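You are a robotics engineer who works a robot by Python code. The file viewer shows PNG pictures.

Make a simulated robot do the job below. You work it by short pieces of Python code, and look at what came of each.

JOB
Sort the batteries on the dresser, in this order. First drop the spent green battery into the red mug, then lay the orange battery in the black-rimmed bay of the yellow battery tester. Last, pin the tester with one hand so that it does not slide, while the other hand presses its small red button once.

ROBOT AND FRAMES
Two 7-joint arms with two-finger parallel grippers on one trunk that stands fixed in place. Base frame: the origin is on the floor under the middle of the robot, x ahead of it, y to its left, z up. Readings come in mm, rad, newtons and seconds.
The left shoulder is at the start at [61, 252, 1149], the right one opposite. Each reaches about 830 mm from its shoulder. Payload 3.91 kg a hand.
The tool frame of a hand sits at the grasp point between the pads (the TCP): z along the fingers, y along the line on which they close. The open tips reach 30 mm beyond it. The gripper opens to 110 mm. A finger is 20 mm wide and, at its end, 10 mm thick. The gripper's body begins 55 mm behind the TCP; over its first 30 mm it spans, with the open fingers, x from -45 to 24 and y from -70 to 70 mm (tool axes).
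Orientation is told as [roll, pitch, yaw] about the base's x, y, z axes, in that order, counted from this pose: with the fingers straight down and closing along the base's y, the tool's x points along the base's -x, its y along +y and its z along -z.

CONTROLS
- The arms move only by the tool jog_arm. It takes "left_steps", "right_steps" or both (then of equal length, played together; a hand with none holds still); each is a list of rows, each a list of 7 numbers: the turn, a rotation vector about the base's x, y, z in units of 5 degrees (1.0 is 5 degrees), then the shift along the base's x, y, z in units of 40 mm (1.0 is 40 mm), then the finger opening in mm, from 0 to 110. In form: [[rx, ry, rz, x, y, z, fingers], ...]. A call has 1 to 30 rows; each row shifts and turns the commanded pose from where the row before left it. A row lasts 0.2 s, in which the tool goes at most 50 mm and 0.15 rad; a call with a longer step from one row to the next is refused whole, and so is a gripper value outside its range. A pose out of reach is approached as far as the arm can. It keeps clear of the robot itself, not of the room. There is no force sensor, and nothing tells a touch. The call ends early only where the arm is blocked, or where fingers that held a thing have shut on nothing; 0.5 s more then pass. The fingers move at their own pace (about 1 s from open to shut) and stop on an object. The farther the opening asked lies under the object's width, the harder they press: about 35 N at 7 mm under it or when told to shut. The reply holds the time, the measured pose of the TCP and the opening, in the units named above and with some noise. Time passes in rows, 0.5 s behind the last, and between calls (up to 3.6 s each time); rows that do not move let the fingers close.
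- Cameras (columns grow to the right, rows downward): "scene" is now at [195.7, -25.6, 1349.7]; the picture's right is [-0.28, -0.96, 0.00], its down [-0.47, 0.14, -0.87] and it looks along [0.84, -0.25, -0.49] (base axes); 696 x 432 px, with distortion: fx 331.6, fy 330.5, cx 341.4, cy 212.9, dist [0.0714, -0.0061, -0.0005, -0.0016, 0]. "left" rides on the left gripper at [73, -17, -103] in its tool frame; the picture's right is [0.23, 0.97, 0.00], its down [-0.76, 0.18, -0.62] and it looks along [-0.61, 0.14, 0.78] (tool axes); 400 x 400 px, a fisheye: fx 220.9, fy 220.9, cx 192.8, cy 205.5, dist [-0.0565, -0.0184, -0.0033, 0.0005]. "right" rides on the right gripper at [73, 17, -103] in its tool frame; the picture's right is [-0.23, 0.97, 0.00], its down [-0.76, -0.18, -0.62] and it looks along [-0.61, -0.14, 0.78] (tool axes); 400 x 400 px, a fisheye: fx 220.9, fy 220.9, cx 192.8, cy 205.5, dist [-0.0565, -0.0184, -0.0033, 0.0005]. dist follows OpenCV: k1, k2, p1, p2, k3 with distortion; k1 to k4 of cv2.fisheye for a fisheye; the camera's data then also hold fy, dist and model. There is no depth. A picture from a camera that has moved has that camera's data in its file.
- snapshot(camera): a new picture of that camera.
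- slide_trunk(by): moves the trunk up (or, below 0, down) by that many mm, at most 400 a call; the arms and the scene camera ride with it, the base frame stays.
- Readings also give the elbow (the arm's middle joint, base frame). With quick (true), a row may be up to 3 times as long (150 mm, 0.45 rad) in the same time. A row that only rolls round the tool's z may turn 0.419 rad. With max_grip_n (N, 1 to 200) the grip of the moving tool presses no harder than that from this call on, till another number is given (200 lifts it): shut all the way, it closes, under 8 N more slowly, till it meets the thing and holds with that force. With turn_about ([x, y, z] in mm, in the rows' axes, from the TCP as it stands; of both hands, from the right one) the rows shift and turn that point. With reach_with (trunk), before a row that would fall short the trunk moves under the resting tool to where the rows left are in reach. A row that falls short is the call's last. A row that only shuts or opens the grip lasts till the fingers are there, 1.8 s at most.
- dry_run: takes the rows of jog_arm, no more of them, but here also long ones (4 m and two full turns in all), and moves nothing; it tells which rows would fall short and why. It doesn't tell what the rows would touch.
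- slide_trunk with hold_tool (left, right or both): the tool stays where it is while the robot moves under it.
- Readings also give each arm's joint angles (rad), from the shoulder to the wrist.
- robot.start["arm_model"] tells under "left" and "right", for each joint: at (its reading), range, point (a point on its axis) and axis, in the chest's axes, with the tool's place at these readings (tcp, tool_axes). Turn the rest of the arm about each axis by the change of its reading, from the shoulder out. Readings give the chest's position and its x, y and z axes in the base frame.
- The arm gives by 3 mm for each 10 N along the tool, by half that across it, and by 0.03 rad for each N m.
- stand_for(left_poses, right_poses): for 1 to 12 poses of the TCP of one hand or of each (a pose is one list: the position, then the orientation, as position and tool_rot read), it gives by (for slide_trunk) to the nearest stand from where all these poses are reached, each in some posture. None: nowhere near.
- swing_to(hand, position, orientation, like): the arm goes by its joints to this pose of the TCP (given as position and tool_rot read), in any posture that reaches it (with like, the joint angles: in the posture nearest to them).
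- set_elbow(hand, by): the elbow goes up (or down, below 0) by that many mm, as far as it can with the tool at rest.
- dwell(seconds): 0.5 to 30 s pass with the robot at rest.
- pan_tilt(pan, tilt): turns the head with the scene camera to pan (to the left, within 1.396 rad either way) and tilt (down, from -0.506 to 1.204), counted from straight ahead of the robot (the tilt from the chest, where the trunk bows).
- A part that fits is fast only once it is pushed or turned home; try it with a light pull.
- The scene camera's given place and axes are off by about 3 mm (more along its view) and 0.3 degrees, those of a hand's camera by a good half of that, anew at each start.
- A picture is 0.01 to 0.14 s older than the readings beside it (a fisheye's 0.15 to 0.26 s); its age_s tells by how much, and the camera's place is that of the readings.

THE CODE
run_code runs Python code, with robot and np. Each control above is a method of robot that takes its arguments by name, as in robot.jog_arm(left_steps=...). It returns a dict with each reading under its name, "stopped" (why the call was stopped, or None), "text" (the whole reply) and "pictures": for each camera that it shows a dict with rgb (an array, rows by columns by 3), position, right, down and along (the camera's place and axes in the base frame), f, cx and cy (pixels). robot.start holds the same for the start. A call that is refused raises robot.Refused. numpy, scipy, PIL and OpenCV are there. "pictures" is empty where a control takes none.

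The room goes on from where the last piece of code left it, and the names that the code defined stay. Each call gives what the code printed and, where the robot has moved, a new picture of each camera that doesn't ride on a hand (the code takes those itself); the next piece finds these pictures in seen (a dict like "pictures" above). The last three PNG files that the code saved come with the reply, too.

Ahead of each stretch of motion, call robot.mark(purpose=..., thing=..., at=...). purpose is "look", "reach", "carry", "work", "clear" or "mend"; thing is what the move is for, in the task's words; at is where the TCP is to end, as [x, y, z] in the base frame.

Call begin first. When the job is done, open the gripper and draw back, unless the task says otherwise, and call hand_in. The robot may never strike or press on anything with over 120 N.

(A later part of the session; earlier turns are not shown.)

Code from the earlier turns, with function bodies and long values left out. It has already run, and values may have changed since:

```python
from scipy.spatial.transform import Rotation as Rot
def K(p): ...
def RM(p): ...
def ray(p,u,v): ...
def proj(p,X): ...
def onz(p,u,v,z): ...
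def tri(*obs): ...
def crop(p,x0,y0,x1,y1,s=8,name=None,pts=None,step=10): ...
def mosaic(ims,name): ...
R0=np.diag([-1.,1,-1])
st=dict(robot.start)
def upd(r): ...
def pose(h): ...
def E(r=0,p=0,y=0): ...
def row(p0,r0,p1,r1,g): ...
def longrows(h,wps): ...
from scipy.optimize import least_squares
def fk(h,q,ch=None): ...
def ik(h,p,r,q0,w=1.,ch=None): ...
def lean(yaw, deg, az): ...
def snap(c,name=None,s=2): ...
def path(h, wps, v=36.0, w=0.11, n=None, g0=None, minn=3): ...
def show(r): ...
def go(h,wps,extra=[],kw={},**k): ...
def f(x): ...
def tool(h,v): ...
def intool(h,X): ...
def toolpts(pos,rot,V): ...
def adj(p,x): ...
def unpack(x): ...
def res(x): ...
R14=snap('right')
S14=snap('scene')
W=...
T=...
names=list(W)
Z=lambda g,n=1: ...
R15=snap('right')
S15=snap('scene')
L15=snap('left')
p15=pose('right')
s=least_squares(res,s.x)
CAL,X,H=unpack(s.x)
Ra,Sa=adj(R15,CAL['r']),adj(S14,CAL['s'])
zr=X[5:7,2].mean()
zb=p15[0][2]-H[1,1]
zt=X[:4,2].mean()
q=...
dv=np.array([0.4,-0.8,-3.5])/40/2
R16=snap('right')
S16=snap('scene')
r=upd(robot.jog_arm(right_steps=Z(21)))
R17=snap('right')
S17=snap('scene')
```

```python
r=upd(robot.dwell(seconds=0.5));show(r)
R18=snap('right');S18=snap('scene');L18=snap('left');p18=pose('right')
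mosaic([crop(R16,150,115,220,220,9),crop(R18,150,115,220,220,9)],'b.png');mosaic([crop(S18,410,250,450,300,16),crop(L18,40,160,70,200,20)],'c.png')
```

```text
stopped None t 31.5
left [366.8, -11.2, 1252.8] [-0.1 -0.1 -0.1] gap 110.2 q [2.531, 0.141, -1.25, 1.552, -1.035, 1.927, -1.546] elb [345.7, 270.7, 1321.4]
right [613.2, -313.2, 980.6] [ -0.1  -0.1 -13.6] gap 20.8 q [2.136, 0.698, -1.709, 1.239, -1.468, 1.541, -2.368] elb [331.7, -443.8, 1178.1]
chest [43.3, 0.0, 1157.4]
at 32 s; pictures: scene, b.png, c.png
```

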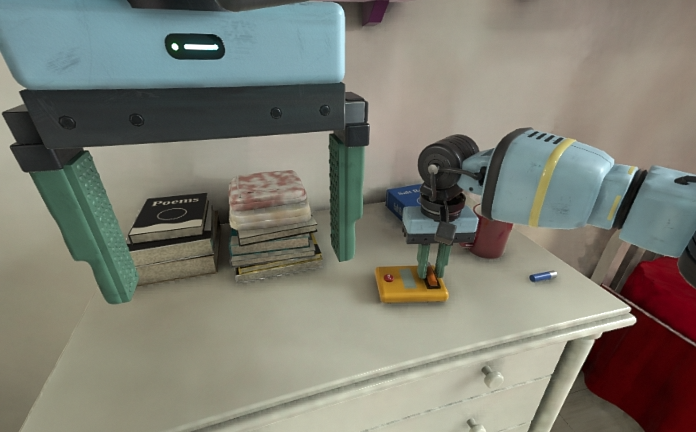

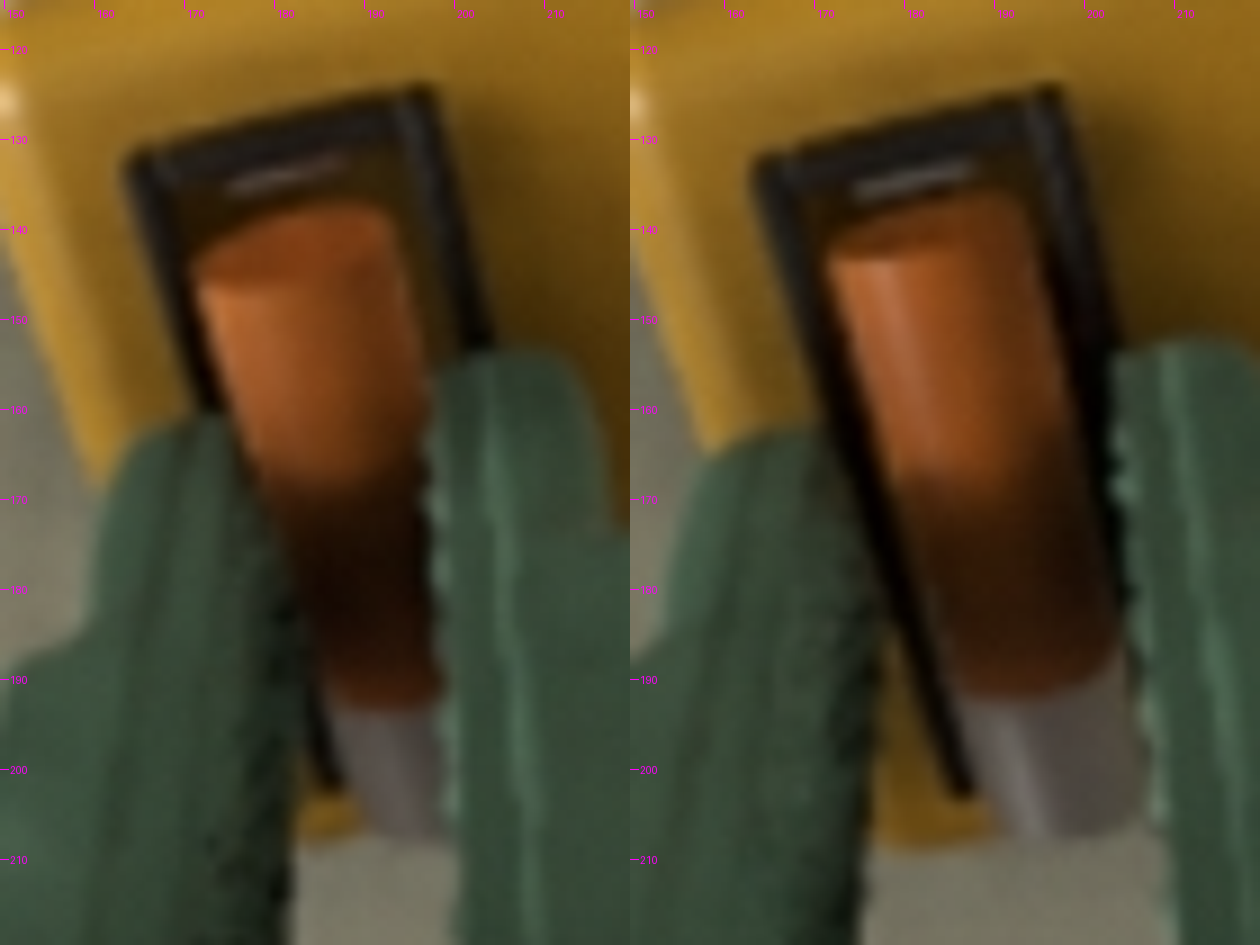

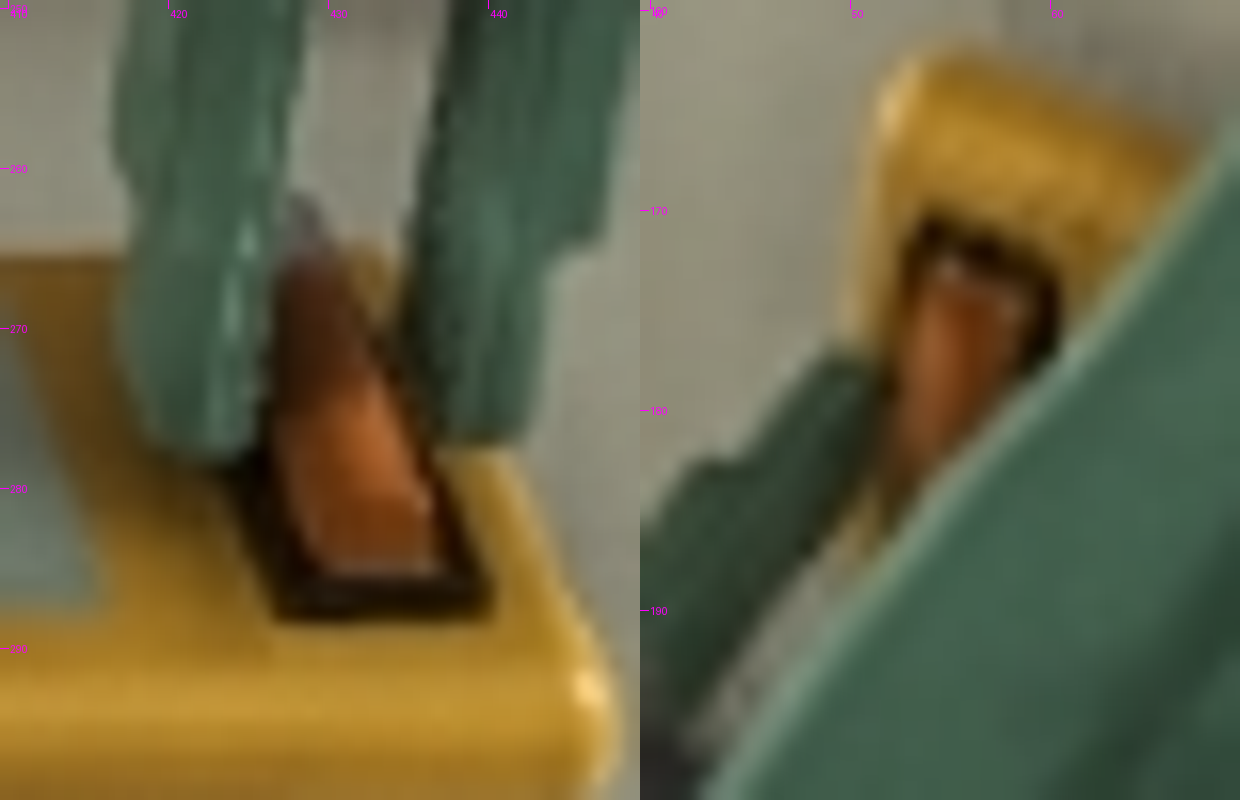

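```python
robot.mark(purpose='mend',thing='orange battery',at=[611.4,-312.8,980.6])
ax=np.array([np.cos(np.radians(-13.6)),np.sin(np.radians(-13.6)),0]);ay=np.array([-ax[1],ax[0],0])
dv=-ax*1.8/40/2
r=upd(robot.jog_arm(right_steps=Z(0)+[[0,0,0,*dv,0]]*2+Z(0),max_grip_n=12));show(r)
R19=snap('right');S19=snap('scene');p19=pose('right')
mosaic([crop(R18,150,115,220,220,9),crop(R19,150,115,220,220,9)],'b.png');mosaic([crop(S18,410,250,450,305,14),crop(S19,410,250,450,305,14)],'c.png')
```

```text
stopped None t 33.1
left [366.7, -11.3, 1252.7] [-0.1 -0.1 -0.1] gap 110.2 q [2.531, 0.141, -1.25, 1.552, -1.035, 1.927, -1.546] elb [345.7, 270.7, 1321.4]
right [611.4, -314.0, 981.3] [ -0.1  -0.1 -13.6] gap 13.3 q [2.136, 0.705, -1.709, 1.253, -1.468, 1.541, -2.361] elb [331.2, -445.0, 1175.2]
chest [43.3, -0.1, 1157.4]
at 33 s; pictures: scene, b.png, c.png
```

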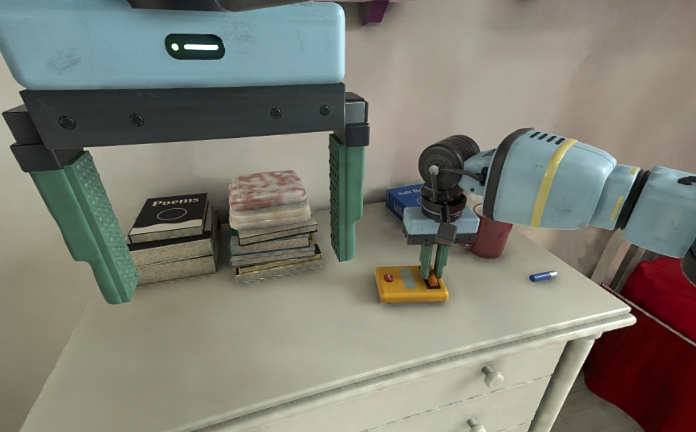

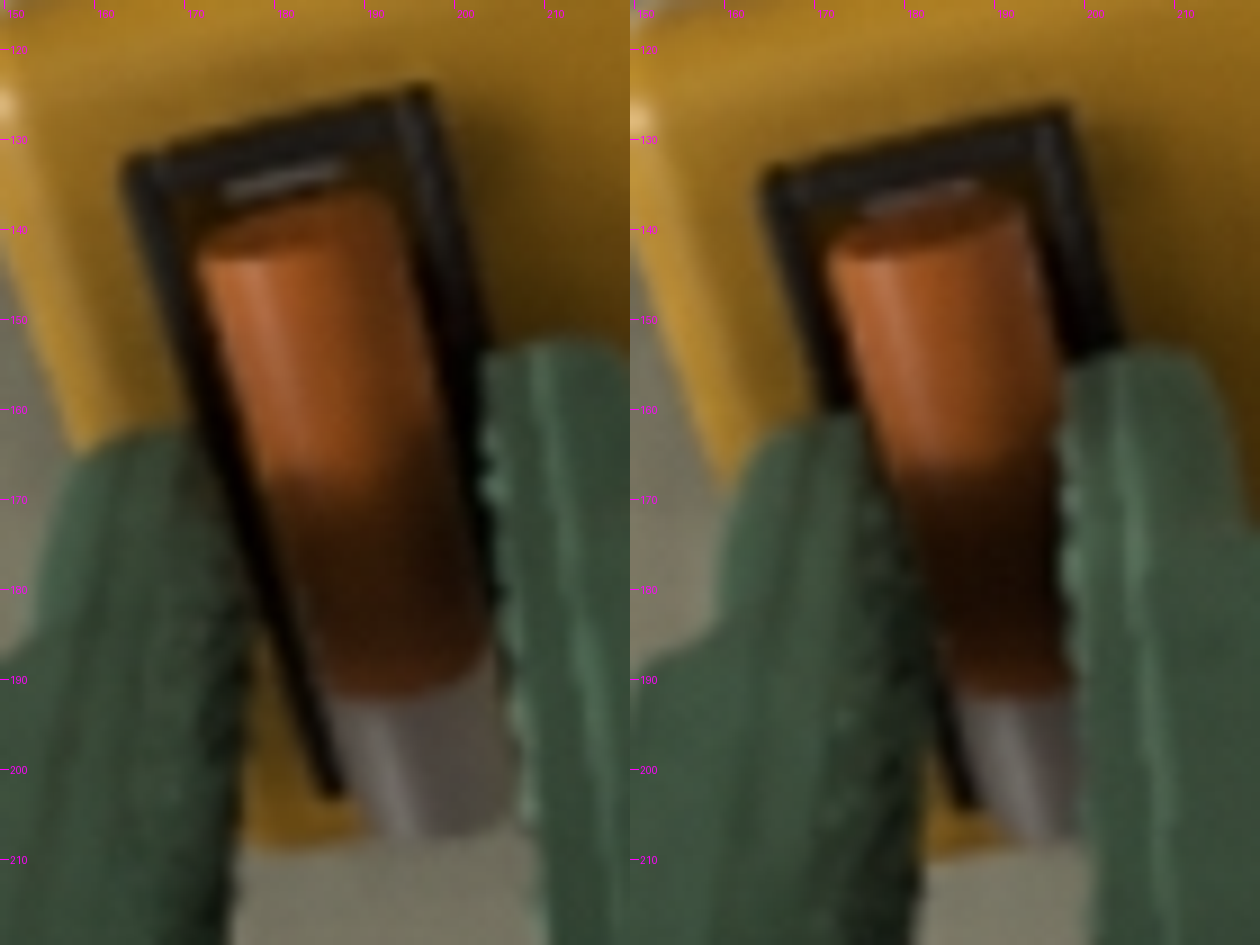

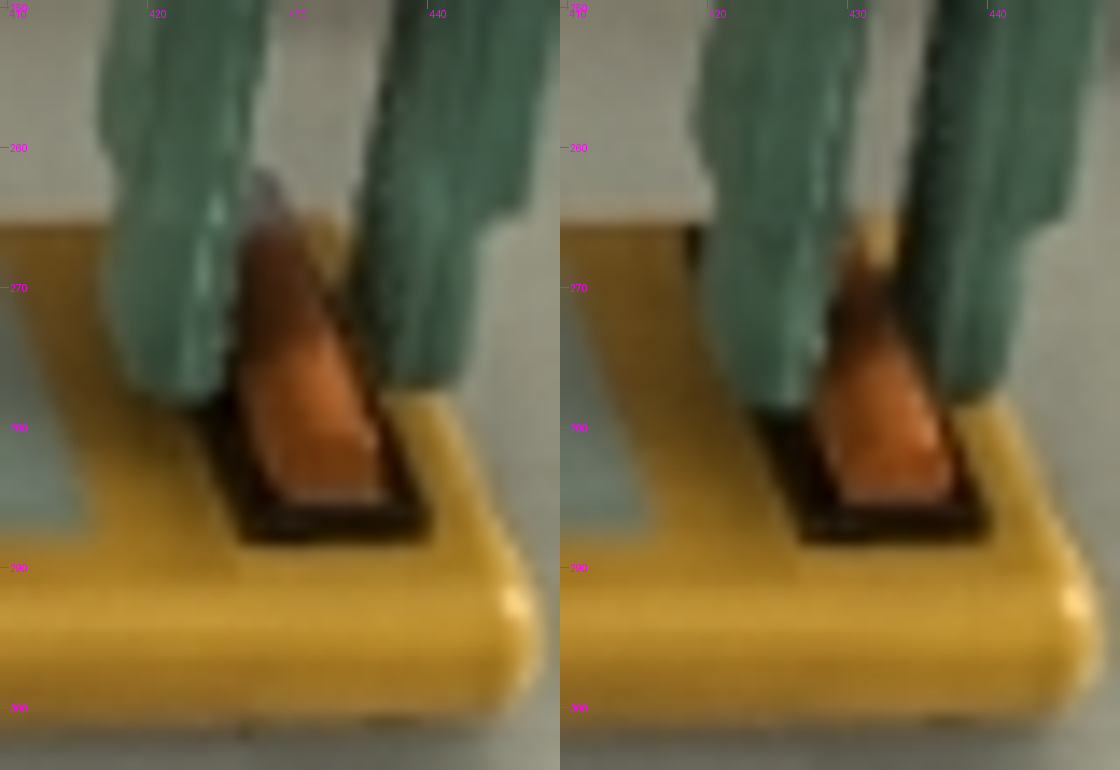

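```python
dv=-ax*0.7/40
r=upd(robot.jog_arm(right_steps=[[0,0,0,*dv,0]]+Z(0)+Z(21,2)));show(r)
R20=snap('right');S20=snap('scene');p20=pose('right')
mosaic([crop(R18,150,115,220,220,9),crop(R20,150,115,220,220,9)],'b.png');mosaic([crop(S18,410,250,450,305,14),crop(S20,410,250,450,305,14)],'c.png')
```

```text
stopped None t 34.4
left [366.8, -11.2, 1252.7] [-0.1 -0.1 -0.1] gap 110.2 q [2.531, 0.141, -1.25, 1.552, -1.035, 1.927, -1.546] elb [345.7, 270.7, 1321.4]
right [610.9, -313.8, 981.4] [ -0.1  -0.1 -13.6] gap 21.2 q [2.136, 0.707, -1.709, 1.257, -1.468, 1.541, -2.36] elb [333.6, -448.6, 1176.0]
chest [43.3, 0.0, 1157.4]
at 34 s; pictures: scene, b.png, c.png
```

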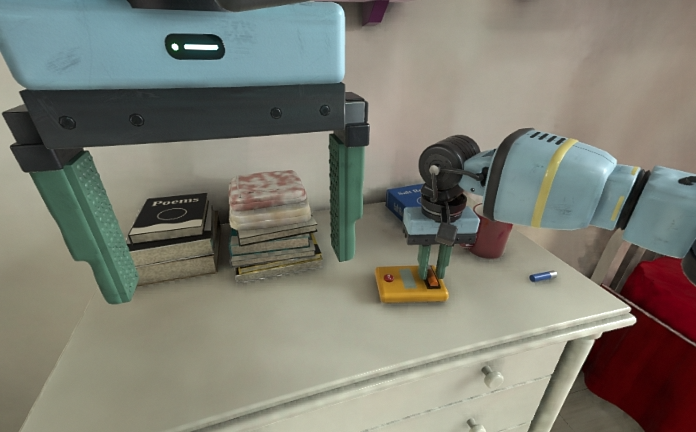

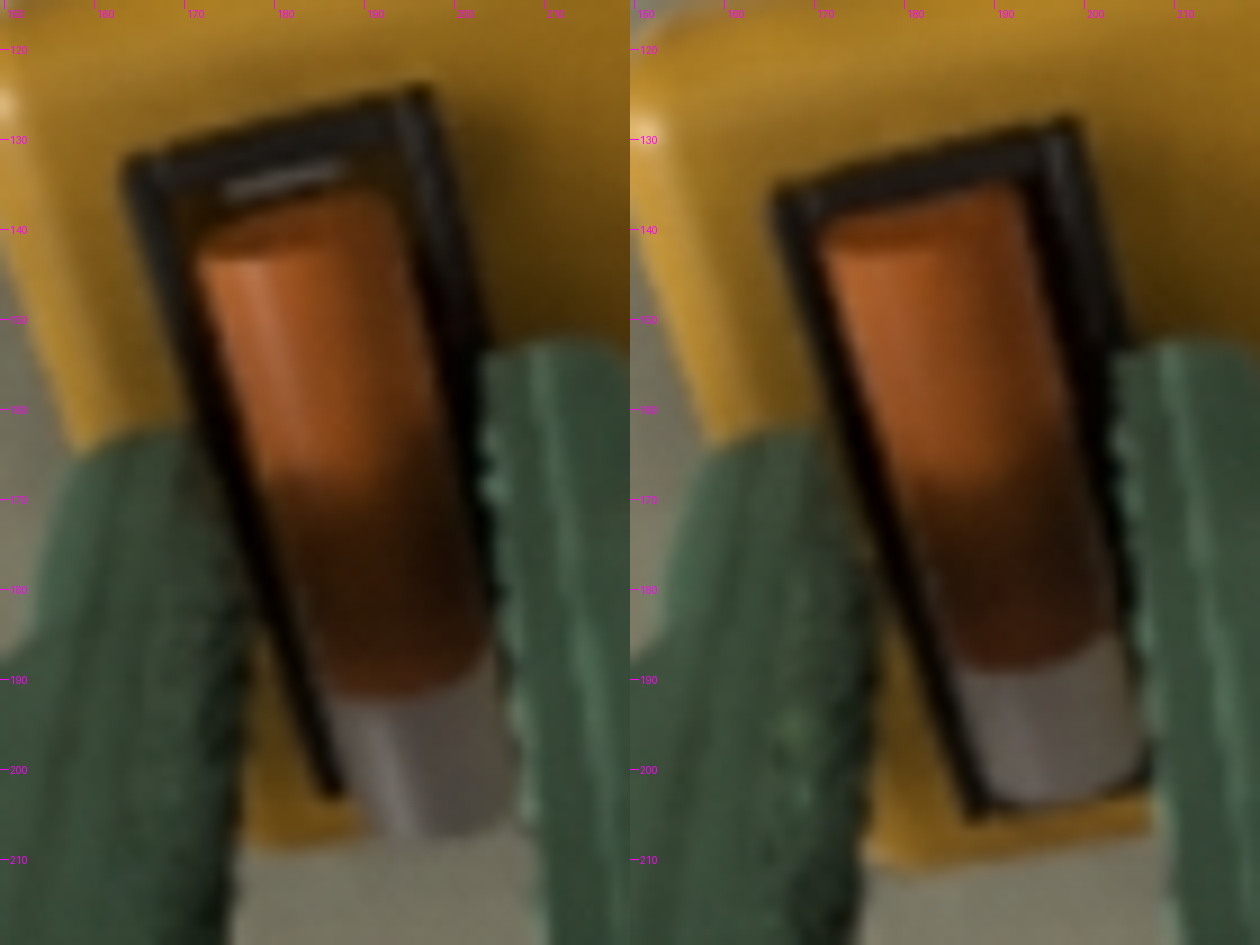

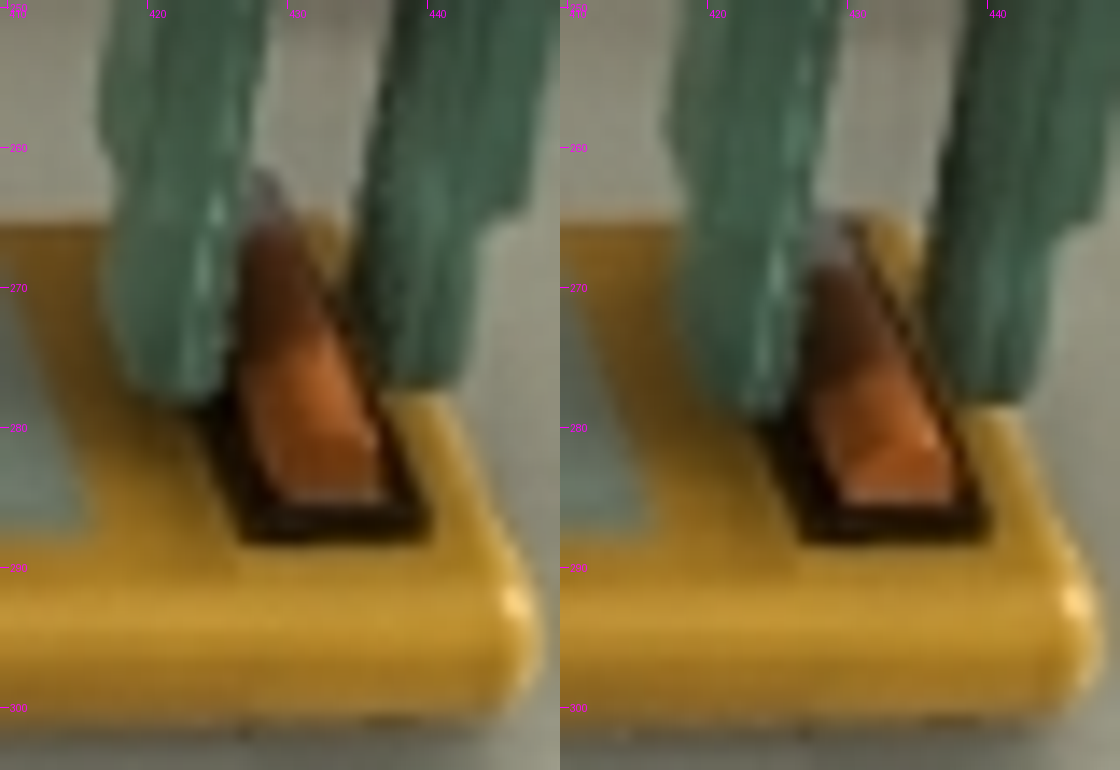

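```python
from scipy.spatial import cKDTree
btn=np.array([629,-241.5,950.5]);bay=np.array([612.3,-313.7,945])
def box(x0,x1,y0,y1,z0,z1,s=6):
    return np.stack(np.meshgrid(*[np.linspace(a,b,int(abs(b-a)/s)+2) for a,b in [(x0,x1),(y0,y1),(z0,z1)]]),-1).reshape(-1,3)
cyl=box(-50,50,-50,50,-240,-125,8);cyl=cyl[np.hypot(cyl[:,0],cyl[:,1])<51]
def hand(g): return np.r_[box(-11,11,-g/2-17,g/2+17,-55,10),box(-10,10,-g/2-10,g/2+10,10,30),box(-45,24,-65,65,-125,-55),box(24,92,-35,35,-135,-88),cyl]
def world(p,r,V): return p+r.apply(V@R0)
pin=bay+ax*14+[0,0,30];HR=cKDTree(world(pin,E(y=-13.6),hand(30)))
ql=np.array(st['left_joint angles'])
for az in [-50,-60,-70]:
  for th in [45,50,55]:
    rl=lean(az,th,az);pl=btn-rl.apply(np.array([10,0,30])@R0);Wd=world(pl,rl,hand(0))
    q,e=ik('left',pl,rl,ql,w=.3)
    cam=world(pl,rl,box(55,92,-35,0,-125,-85))
    print(az,th,pl.round(),'clear',HR.query(Wd)[0].min().round(),'cam zmin',cam[:,2].min().round(),q,round(e,1),fk('left',q)[2][3].round(),robot.dry_run(left_steps=longrows('left',[(pl+[0,0,30],rl,0),(pl,rl,0)]))['text'][:150])
```

```text
-50 45 [ 620. -231.  979.] clear 7.0 cam zmin 974.0 [ 2.019 -0.27  -1.722  0.859 -1.743  0.706 -2.753] 0.0 [ 374.  135. 1145.] every row is in reach
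-50 50 [ 618. -229.  977.] clear 13.0 cam zmin 962.0 [ 2.022 -0.217 -1.764  0.967 -1.869  0.604 -2.598] 0.0 [ 380.  152. 1144.] every row is in reach
-50 55 [ 617. -227.  976.] clear 19.0 cam zmin 949.0 [ 2.012 -0.175 -1.791  1.05  -2.051  0.522 -2.417] 0.0 [ 384.  165. 1141.] every row is in reach
-60 45 [ 622. -229.  979.] clear 16.0 cam zmin 974.0 [ 2.025 -0.228 -1.734  0.886 -1.571  0.656 -3.002] 11.9 [ 379.  148. 1146.] left hand would fall short: row 1, 2 (row 1: joint 7 at its end (1 is at the shoulder); short by 13.0 mm and 0.035 rad; another posture of the arm rea
-60 50 [ 621. -227.  977.] clear 22.0 cam zmin 962.0 [ 2.015 -0.195 -1.759  0.924 -1.571  0.547 -3.002] 4.0 [ 382.  159. 1142.] left hand would fall short: row 2 (row 2: joint 7 at its end (1 is at the shoulder); short by 21.0 mm and 0.017 rad; another posture of the arm reache
-60 55 [ 620. -225.  976.] clear 27.0 cam zmin 949.0 [ 1.932 -0.149 -1.656  0.978 -1.742  0.509 -2.969] 0.0 [ 385.  173. 1119.] every row is in reach
-70 45 [ 624. -228.  979.] clear 24.0 cam zmin 974.0 [ 2.059 -0.158 -1.791  1.041 -1.571  0.58  -3.002] 47.8 [ 385.  171. 1156.] left hand would fall short: row 1, 2 (row 1: joint 7 at its end (1 is at the shoulder); short by 56.0 mm and 0.192 rad; the last pose is in reach with
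-70 50 [ 623. -226.  977.] clear 26.0 cam zmin 962.0 [ 2.051 -0.131 -1.818  1.069 -1.571  0.47  -3.002] 41.4 [ 388.  180. 1152.] left hand would fall short: row 1, 2 (row 1: joint 7 at its end (1 is at the shoulder); short by 49.0 mm and 0.175 rad; another posture of the arm rea
-70 55 [ 623. -224.  976.] clear 28.0 cam zmin 949.0 [ 2.043 -0.107 -1.849  1.092 -1.571  0.356 -3.002] 35.7 [ 389.  188. 1149.] left hand would fall short: row 1, 2 (row 1: joint 7 at its end (1 is at the shoulder); short by 44.0 mm and 0.157 rad; another posture of the arm rea
at 34 s; pictures: scene
```

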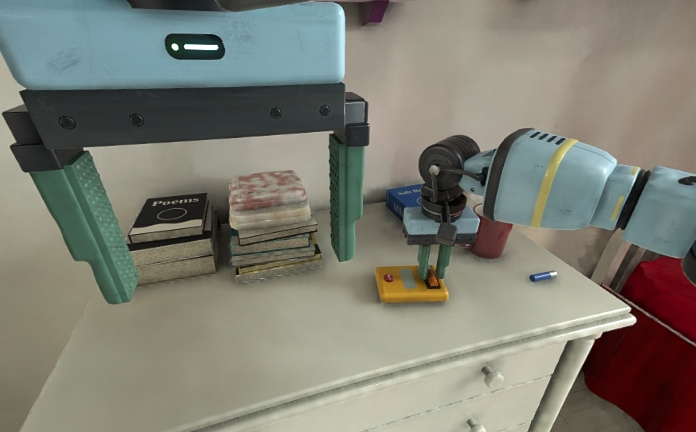

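```python
for pt in [0,10,15]:
    rr=lean(-13.6,pt,166.4);pr=bay+ax*20-rr.apply(np.array([-10,0,30])@R0);HR=cKDTree(world(pr,rr,hand(30)))
    q,e=ik('right',pr,rr,np.array(st['right_joint angles']),w=.3);print('R',pt,pr.round(1),q,round(e,1))
    for yw,az,th in [(-50,-50,52),(-54,-54,52),(-50,-58,50),(-48,-62,48)]:
        rl=lean(yw,th,az);pl=btn-rl.apply(np.array([10,0,30])@R0)
        q,e=ik('left',pl,rl,ql,w=.3)
        print('  ',yw,az,th,[HR.query(world(pl+[0,0,h],rl,hand(0)))[0].min().round() for h in (0,12)],q,round(e,1))
```

```text
R 0 [ 622.  -316.1  975. ] [ 2.121  0.677 -1.71   1.185 -1.468  1.533 -2.403] 0.0
   -50 -50 52 [np.float64(16.0), np.float64(8.0)] [ 2.021 -0.199 -1.779  1.003 -1.933  0.567 -2.528] 0.0
   -54 -54 52 [np.float64(19.0), np.float64(12.0)] [ 1.994 -0.186 -1.734  0.981 -1.836  0.555 -2.717] 0.0
   -50 -58 50 [np.float64(18.0), np.float64(16.0)] [ 1.955 -0.197 -1.646  0.909 -1.709  0.617 -2.834] 0.0
   -48 -62 48 [np.float64(19.0), np.float64(19.0)] [ 1.929 -0.224 -1.57   0.822 -1.607  0.69  -2.953] 0.0
R 10 [ 627.2 -317.3  976.3] [ 2.093  0.55  -1.692  0.899 -1.374  1.693 -2.556] 0.0
   -50 -50 52 [np.float64(27.0), np.float64(22.0)] [ 2.021 -0.199 -1.779  1.003 -1.933  0.567 -2.528] 0.0
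   -54 -54 52 [np.float64(27.0), np.float64(25.0)] [ 1.994 -0.186 -1.734  0.981 -1.836  0.555 -2.717] 0.0
   -50 -58 50 [np.float64(28.0), np.float64(20.0)] [ 1.955 -0.197 -1.646  0.909 -1.709  0.617 -2.834] 0.0
   -48 -62 48 [np.float64(26.0), np.float64(20.0)] [ 1.929 -0.224 -1.57   0.822 -1.607  0.69  -2.953] 0.0
R 15 [ 629.9 -318.   976.6] [ 2.073  0.462 -1.681  0.706 -1.351  1.785 -2.652] 0.0
   -50 -50 52 [np.float64(27.0), np.float64(27.0)] [ 2.021 -0.199 -1.779  1.003 -1.933  0.567 -2.528] 0.0
   -54 -54 52 [np.float64(27.0), np.float64(27.0)] [ 1.994 -0.186 -1.734  0.981 -1.836  0.555 -2.717] 0.0
   -50 -58 50 [np.float64(28.0), np.float64(27.0)] [ 1.955 -0.197 -1.646  0.909 -1.709  0.617 -2.834] 0.0
   -48 -62 48 [np.float64(28.0), np.float64(24.0)] [ 1.929 -0.224 -1.57   0.822 -1.607  0.69  -2.953] 0.0
at 34 s; pictures: none, as the robot has not moved
```

```python
rr=lean(-13.6,12,166.4);p,_=pose('right')
edge=p*[1,1,0]+ay*2.3+ax*18+[0,0,945]
pr=edge-rr.apply(np.array([-10,0,30])@R0);print(pr)
robot.mark(purpose='work',thing='yellow battery tester (pin it)',at=list(pr.round(1)))
rows=path('right',[(pr+[0,0,8],rr,30)],g0=30,n=4)+[[0,0,0,0,0,-d/40,30] for d in (4,3.5,2.5)]+Z(30)
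r=upd(robot.jog_arm(right_steps=rows));show(r);print('aim',pr-[0,0,2])
R21=snap('right');S21=snap('scene');p21=pose('right')
crop(R21,130,80,320,230,6,'b.png');mosaic([crop(S20,370,245,460,310,7),crop(S21,370,245,460,310,7)],'c.png')
```

```text
[ 625.491 -314.964  976.424]
stopped None t 36.2
left [366.5, -11.2, 1252.8] [-0.1 -0.1 -0.1] gap 110.2 q [2.531, 0.141, -1.25, 1.552, -1.035, 1.927, -1.546] elb [345.7, 270.7, 1321.4]
right [624.9, -312.7, 975.0] [  0.1  12.  -13.2] gap 30.3 q [2.087, 0.524, -1.695, 0.852, -1.354, 1.721, -2.578] elb [363.4, -393.1, 1167.0]
chest [43.1, 0.0, 1157.5]
aim [ 625.491 -314.964  974.424]
at 36 s; pictures: scene, b.png, c.png
```

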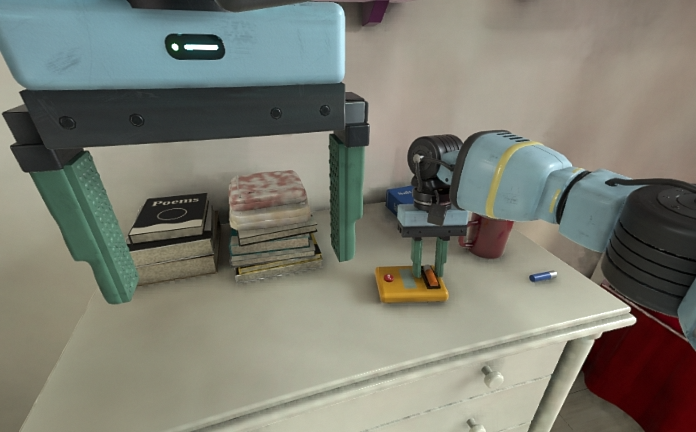

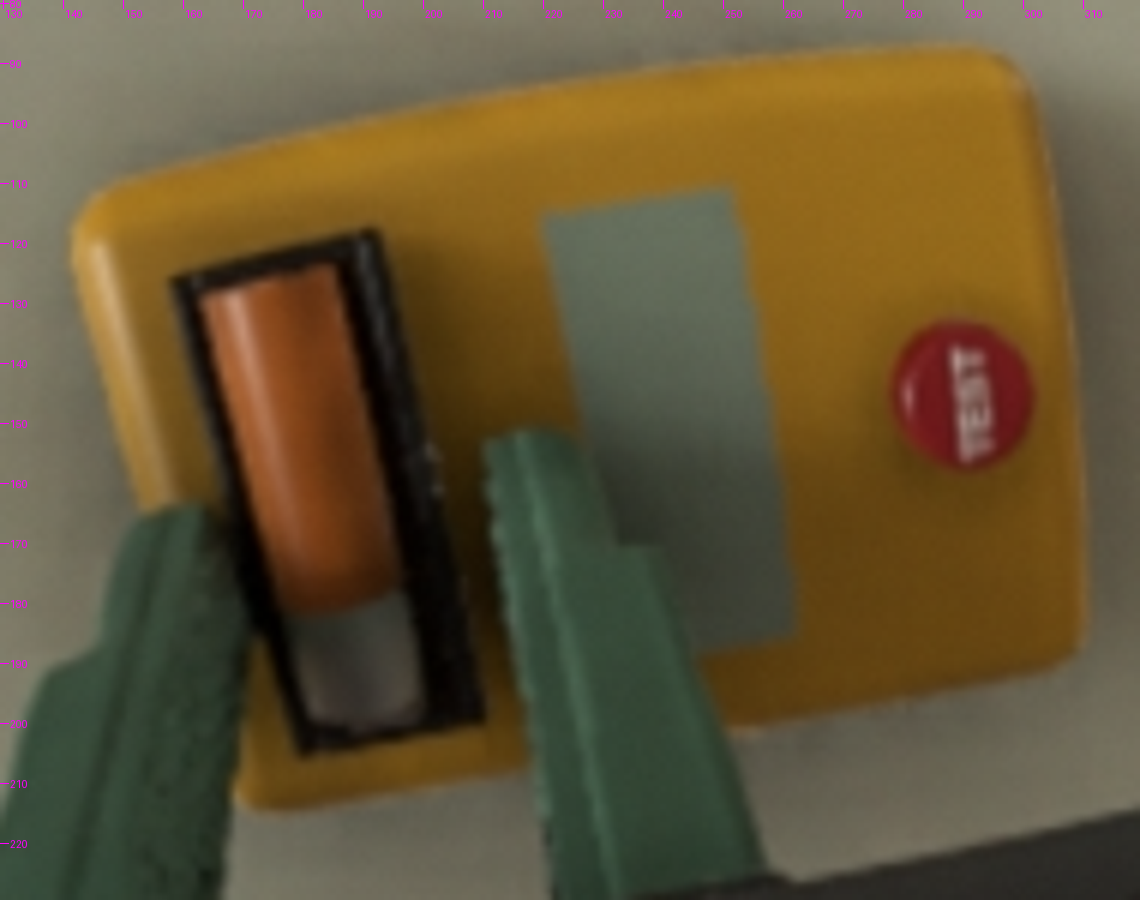

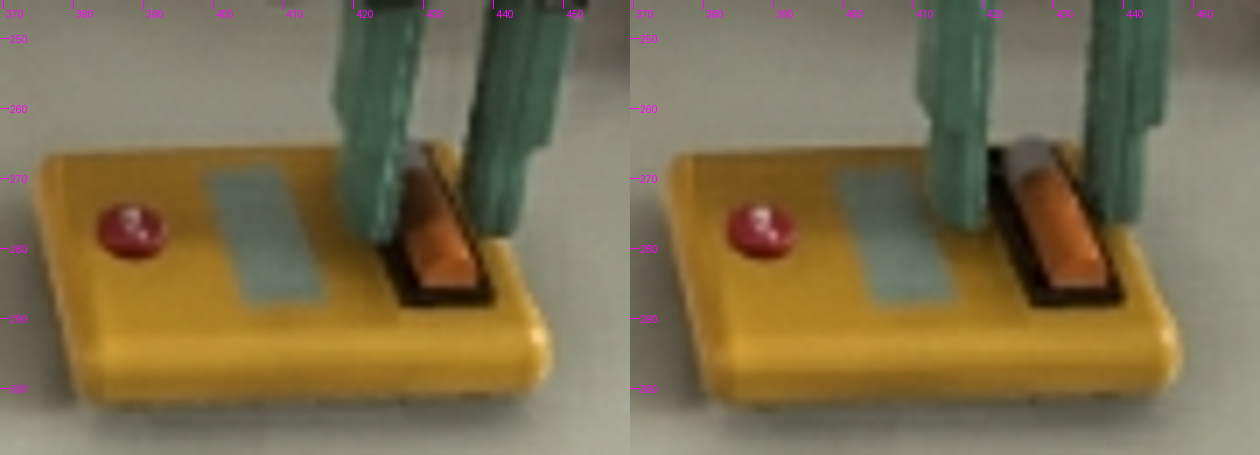

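```python
dv=(-ay*0.8+[0,0,-3])/40/2
r=upd(robot.jog_arm(right_steps=[[0,0,0,*dv,30]]*2+Z(30)));show(r)
R22=snap('right');S22=snap('scene');p22=pose('right')
crop(R22,130,80,320,230,6,'b.png');mosaic([crop(S21,370,245,460,310,7),crop(S22,370,245,460,310,7)],'c.png')
```

```text
stopped None t 36.9
left [365.0, -11.7, 1253.4] [-0.1 -0.2 -0.1] gap 110.2 q [2.529, 0.141, -1.25, 1.552, -1.035, 1.927, -1.546] elb [345.7, 270.7, 1321.4]
right [624.8, -312.8, 974.9] [  0.2  11.9 -13.2] gap 30.3 q [2.086, 0.525, -1.695, 0.853, -1.356, 1.717, -2.58] elb [364.5, -392.1, 1168.5]
chest [41.0, 0.9, 1157.2]
at 37 s; pictures: scene, b.png, c.png
```

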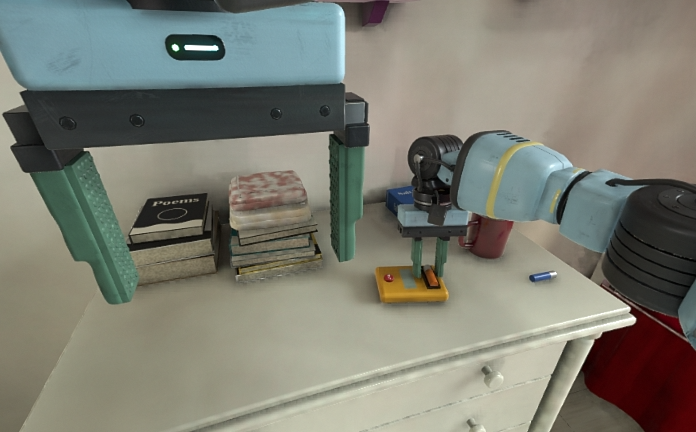

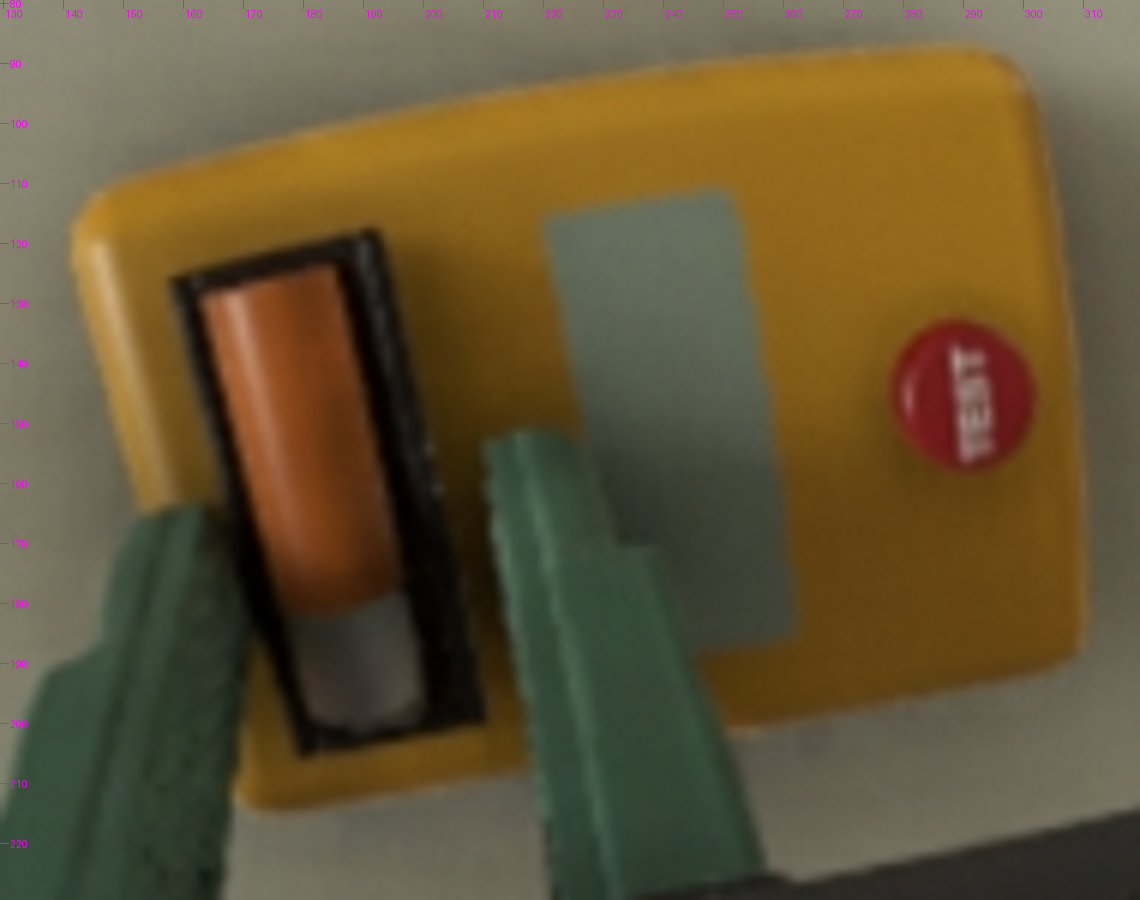

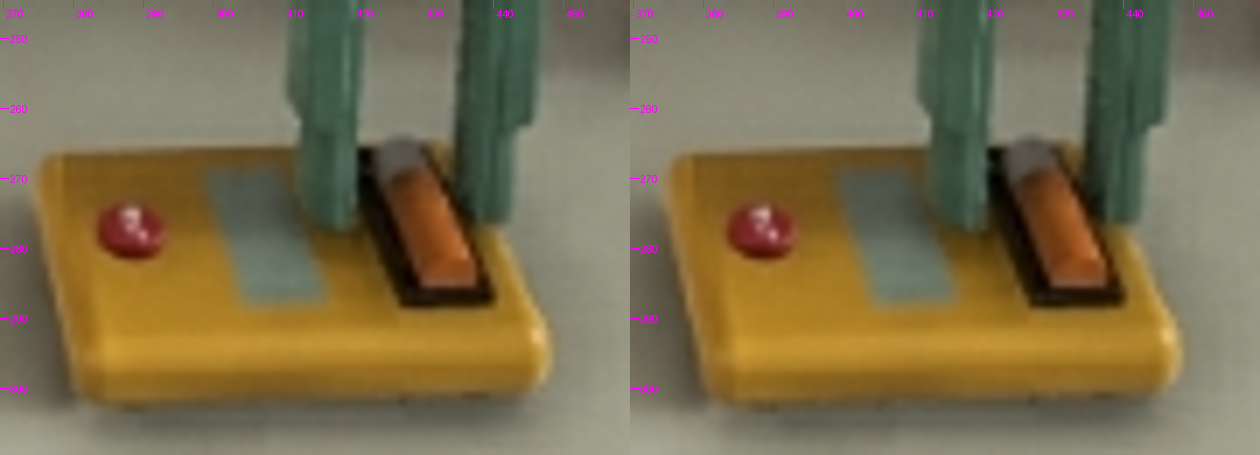

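```python
for p_,uv,k in [(R22,(290.7,146.3),'r'),(R15,(289.5,149),'r'),(R14,(280.5,131.3),'r'),(S22,(388.2,277),'s')]: print(onz(p_,*uv,948).round(1),onz(adj(p_,CAL[k]),*uv,948).round(1))
btn=np.array([630,-240.8,948])
rl=lean(-54,52,-54);pl=btn-rl.apply(np.array([10,0,30])@R0);zl=rl.apply([0,0,-1])
wps=[(pl-zl*130+[0,0,30],lean(-42,42,-54),0),(pl-zl*3+[0,0,12],rl,0)]
rows=path('left',wps,v=34)
HR=cKDTree(world(*pose('right'),hand(30)));p,r_=pose('left');cl=[]
for w_ in rows:
    p=p+np.array(w_[3:6])*40;r_=Rot.from_rotvec(np.radians(np.array(w_[:3])*5))*r_;cl.append(round(HR.query(world(p,r_,hand(w_[6])))[0].min()))
print(cl,pl);d=robot.dry_run(left_steps=rows);print(d['text'])
if 'fall short: row' not in d['text'] and min(cl)>15:
    robot.mark(purpose='reach',thing='red button',at=list(pl.round(1)))
    r=upd(robot.jog_arm(left_steps=rows+Z(0,2)));show(r);print('aim',wps[-1][0])
    R23=snap('right');S23=snap('scene');L23=snap('left','a.png');p23=pose('left')
    crop(R23,150,40,390,230,5,'b.png');mosaic([crop(S23,350,240,430,310,9),crop(L23,150,105,260,210,6)],'c.png')
```

```text
[ 629.5 -242.3  948. ] [ 630.8 -240.8  948. ]
[ 629.7 -241.9  948. ] [ 631.3 -240.3  948. ]
[ 628.9 -241.5  948. ] [ 630.4 -240.1  948. ]
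[ 626.6 -241.1  948. ] [ 634.  -243.5  948. ]
[284, 275, 263, 249, 233, 214, 194, 173, 152, 132, 112, 96, 83, 60, 43, 36, 29, 24, 25] [ 619.723 -226.655  974.35 ]
every row is in reach
stopped None t 41.8
left [617.4, -226.1, 989.0] [ -0.3 -51.7 -53.5] gap 0.2 q [1.93, -0.171, -1.574, 0.995, -1.939, 0.665, -2.766] elb [384.1, 166.2, 1122.8]
right [624.8, -312.8, 974.9] [  0.2  11.9 -13.2] gap 30.2 q [2.086, 0.525, -1.693, 0.853, -1.356, 1.719, -2.58] elb [364.5, -392.1, 1168.5]
chest [41.2, 0.9, 1157.0]
aim [ 618.334 -224.743  988.197]
at 42 s; pictures: scene, a.png, b.png, c.png
```

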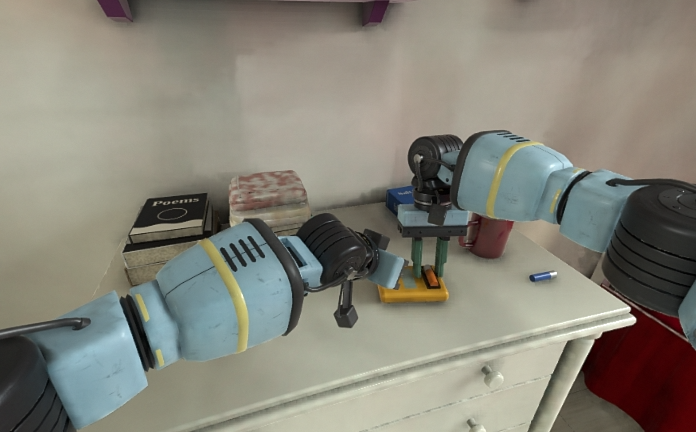

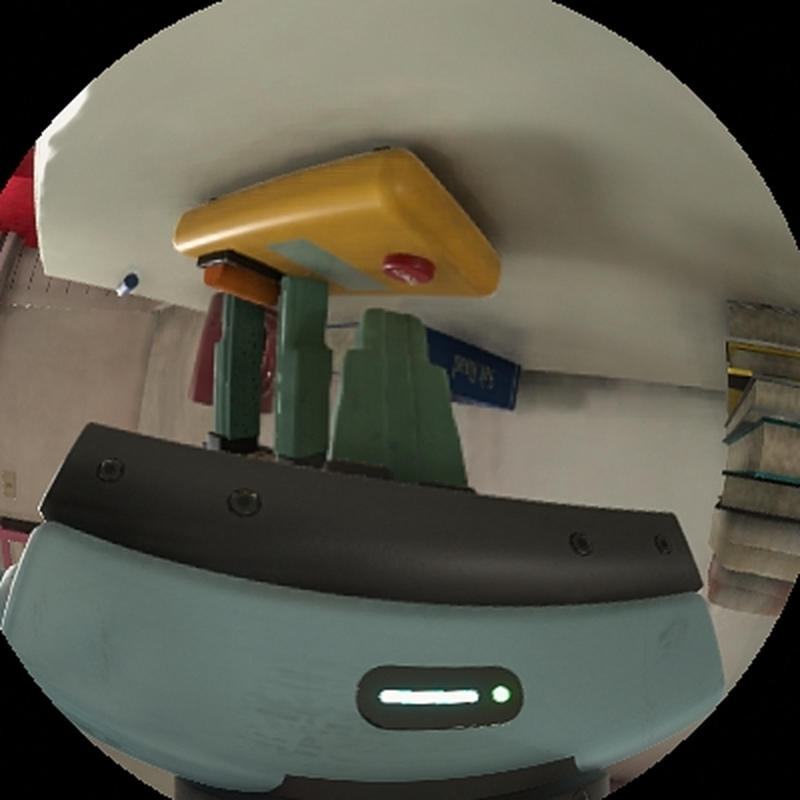

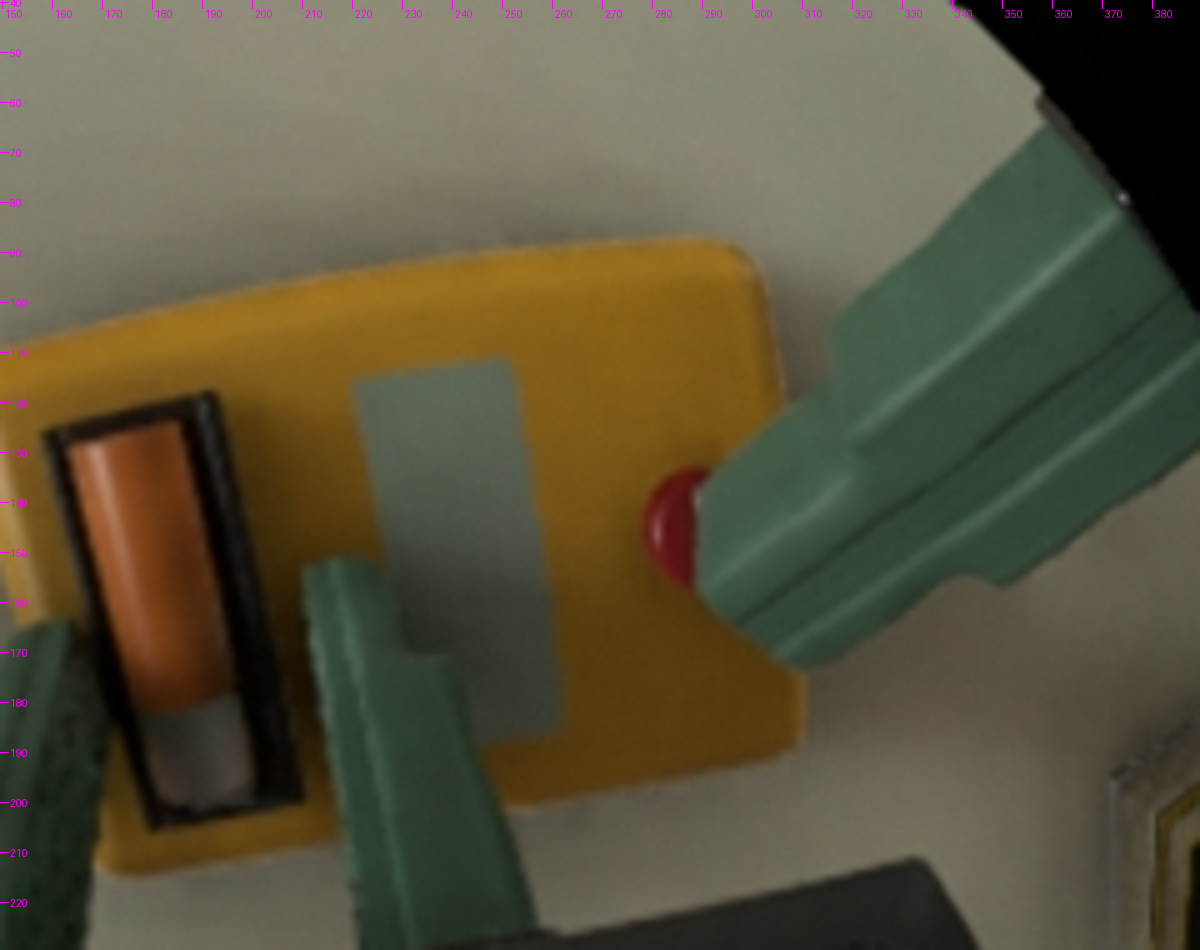

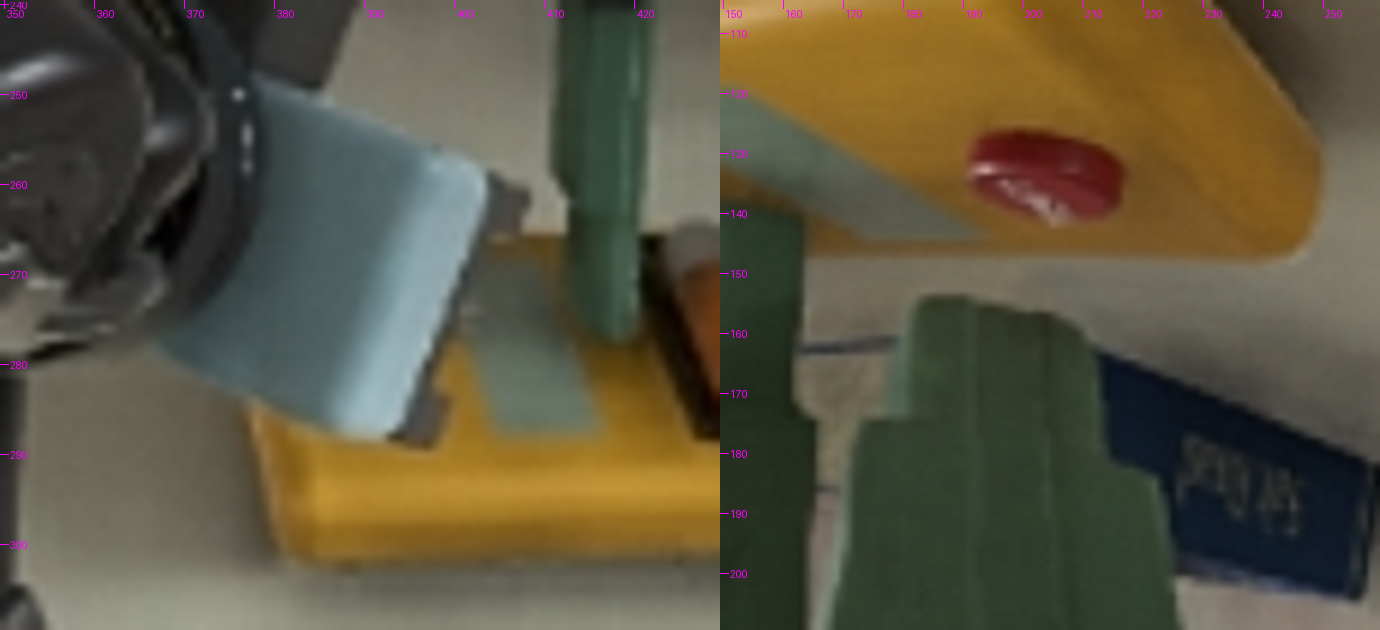

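```python
B,e=tri((L23,203.5,136.8),(R22,290.7,146.3));print(B,e,tri((L23,203.5,136.8),(adj(R22,CAL['r']),290.7,146.3)))
edge=tool('left',[10,0,30]);print(edge,proj(L23,edge),proj(R23,edge),proj(R23,tool('left',[-10,0,30])))
print('button base/top', [ (lambda o,d:(o+d*np.linalg.norm(B-o)).round(1))(*ray(L23,u,v)) for u,v in [(204.5,130.5),(203.5,136.8)]])
o,d=ray(L23,196.5,155);print('seen edge',o+d*np.linalg.norm(edge-o))
```

```text
[ 631.5 -240.7  945.4] [1.2, 1.2] (array([ 631.9, -239.9,  945.9]), [0.4, 0.4])
[ 627.564 -240.145  962.553] [[194.181 157.099]] [[300.848 147.207]] [[300.735 170.702]]
button base/top [array([ 631.3, -239. ,  941.6]), array([ 632.5, -240. ,  945.9])]
seen edge [ 628.224 -239.015  960.915]
at 42 s; pictures: none, as the robot has not moved
```

```python
p,_=pose('left')
robot.mark(purpose='work',thing='red button',at=list((p+[3.5,-1,-20]).round(1)))
D=[(1.5,-.4,-3.5),(1.5,-.4,-5),(.5,-.2,-4.5),(0,0,-3),(0,0,-2.5),(0,0,-2),(0,0,0)]
r=upd(robot.jog_arm(left_steps=[[0,0,0,*(np.array(d)/40),0] for d in D]));show(r);print('aim',p+np.sum(D,0))
R24=snap('right');S24=snap('scene');L24=snap('left')
crop(R24,130,60,370,230,5,'b.png');crop(L24,110,105,270,210,8,'c.png')
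```

```text
stopped None t 43.3
left [623.3, -224.9, 971.9] [ -0.1 -52.4 -53.9] gap 0.2 q [1.895, -0.187, -1.585, 0.948, -1.941, 0.621, -2.8] elb [382.5, 159.5, 1110.6]
right [624.7, -312.8, 974.9] [  0.1  11.8 -13.2] gap 30.2 q [2.086, 0.525, -1.695, 0.853, -1.356, 1.717, -2.58] elb [364.5, -392.1, 1168.5]
chest [40.7, 1.1, 1157.2]
aim [ 620.9 -227.1  968.5]
at 43 s; pictures: scene, b.png, c.png
```

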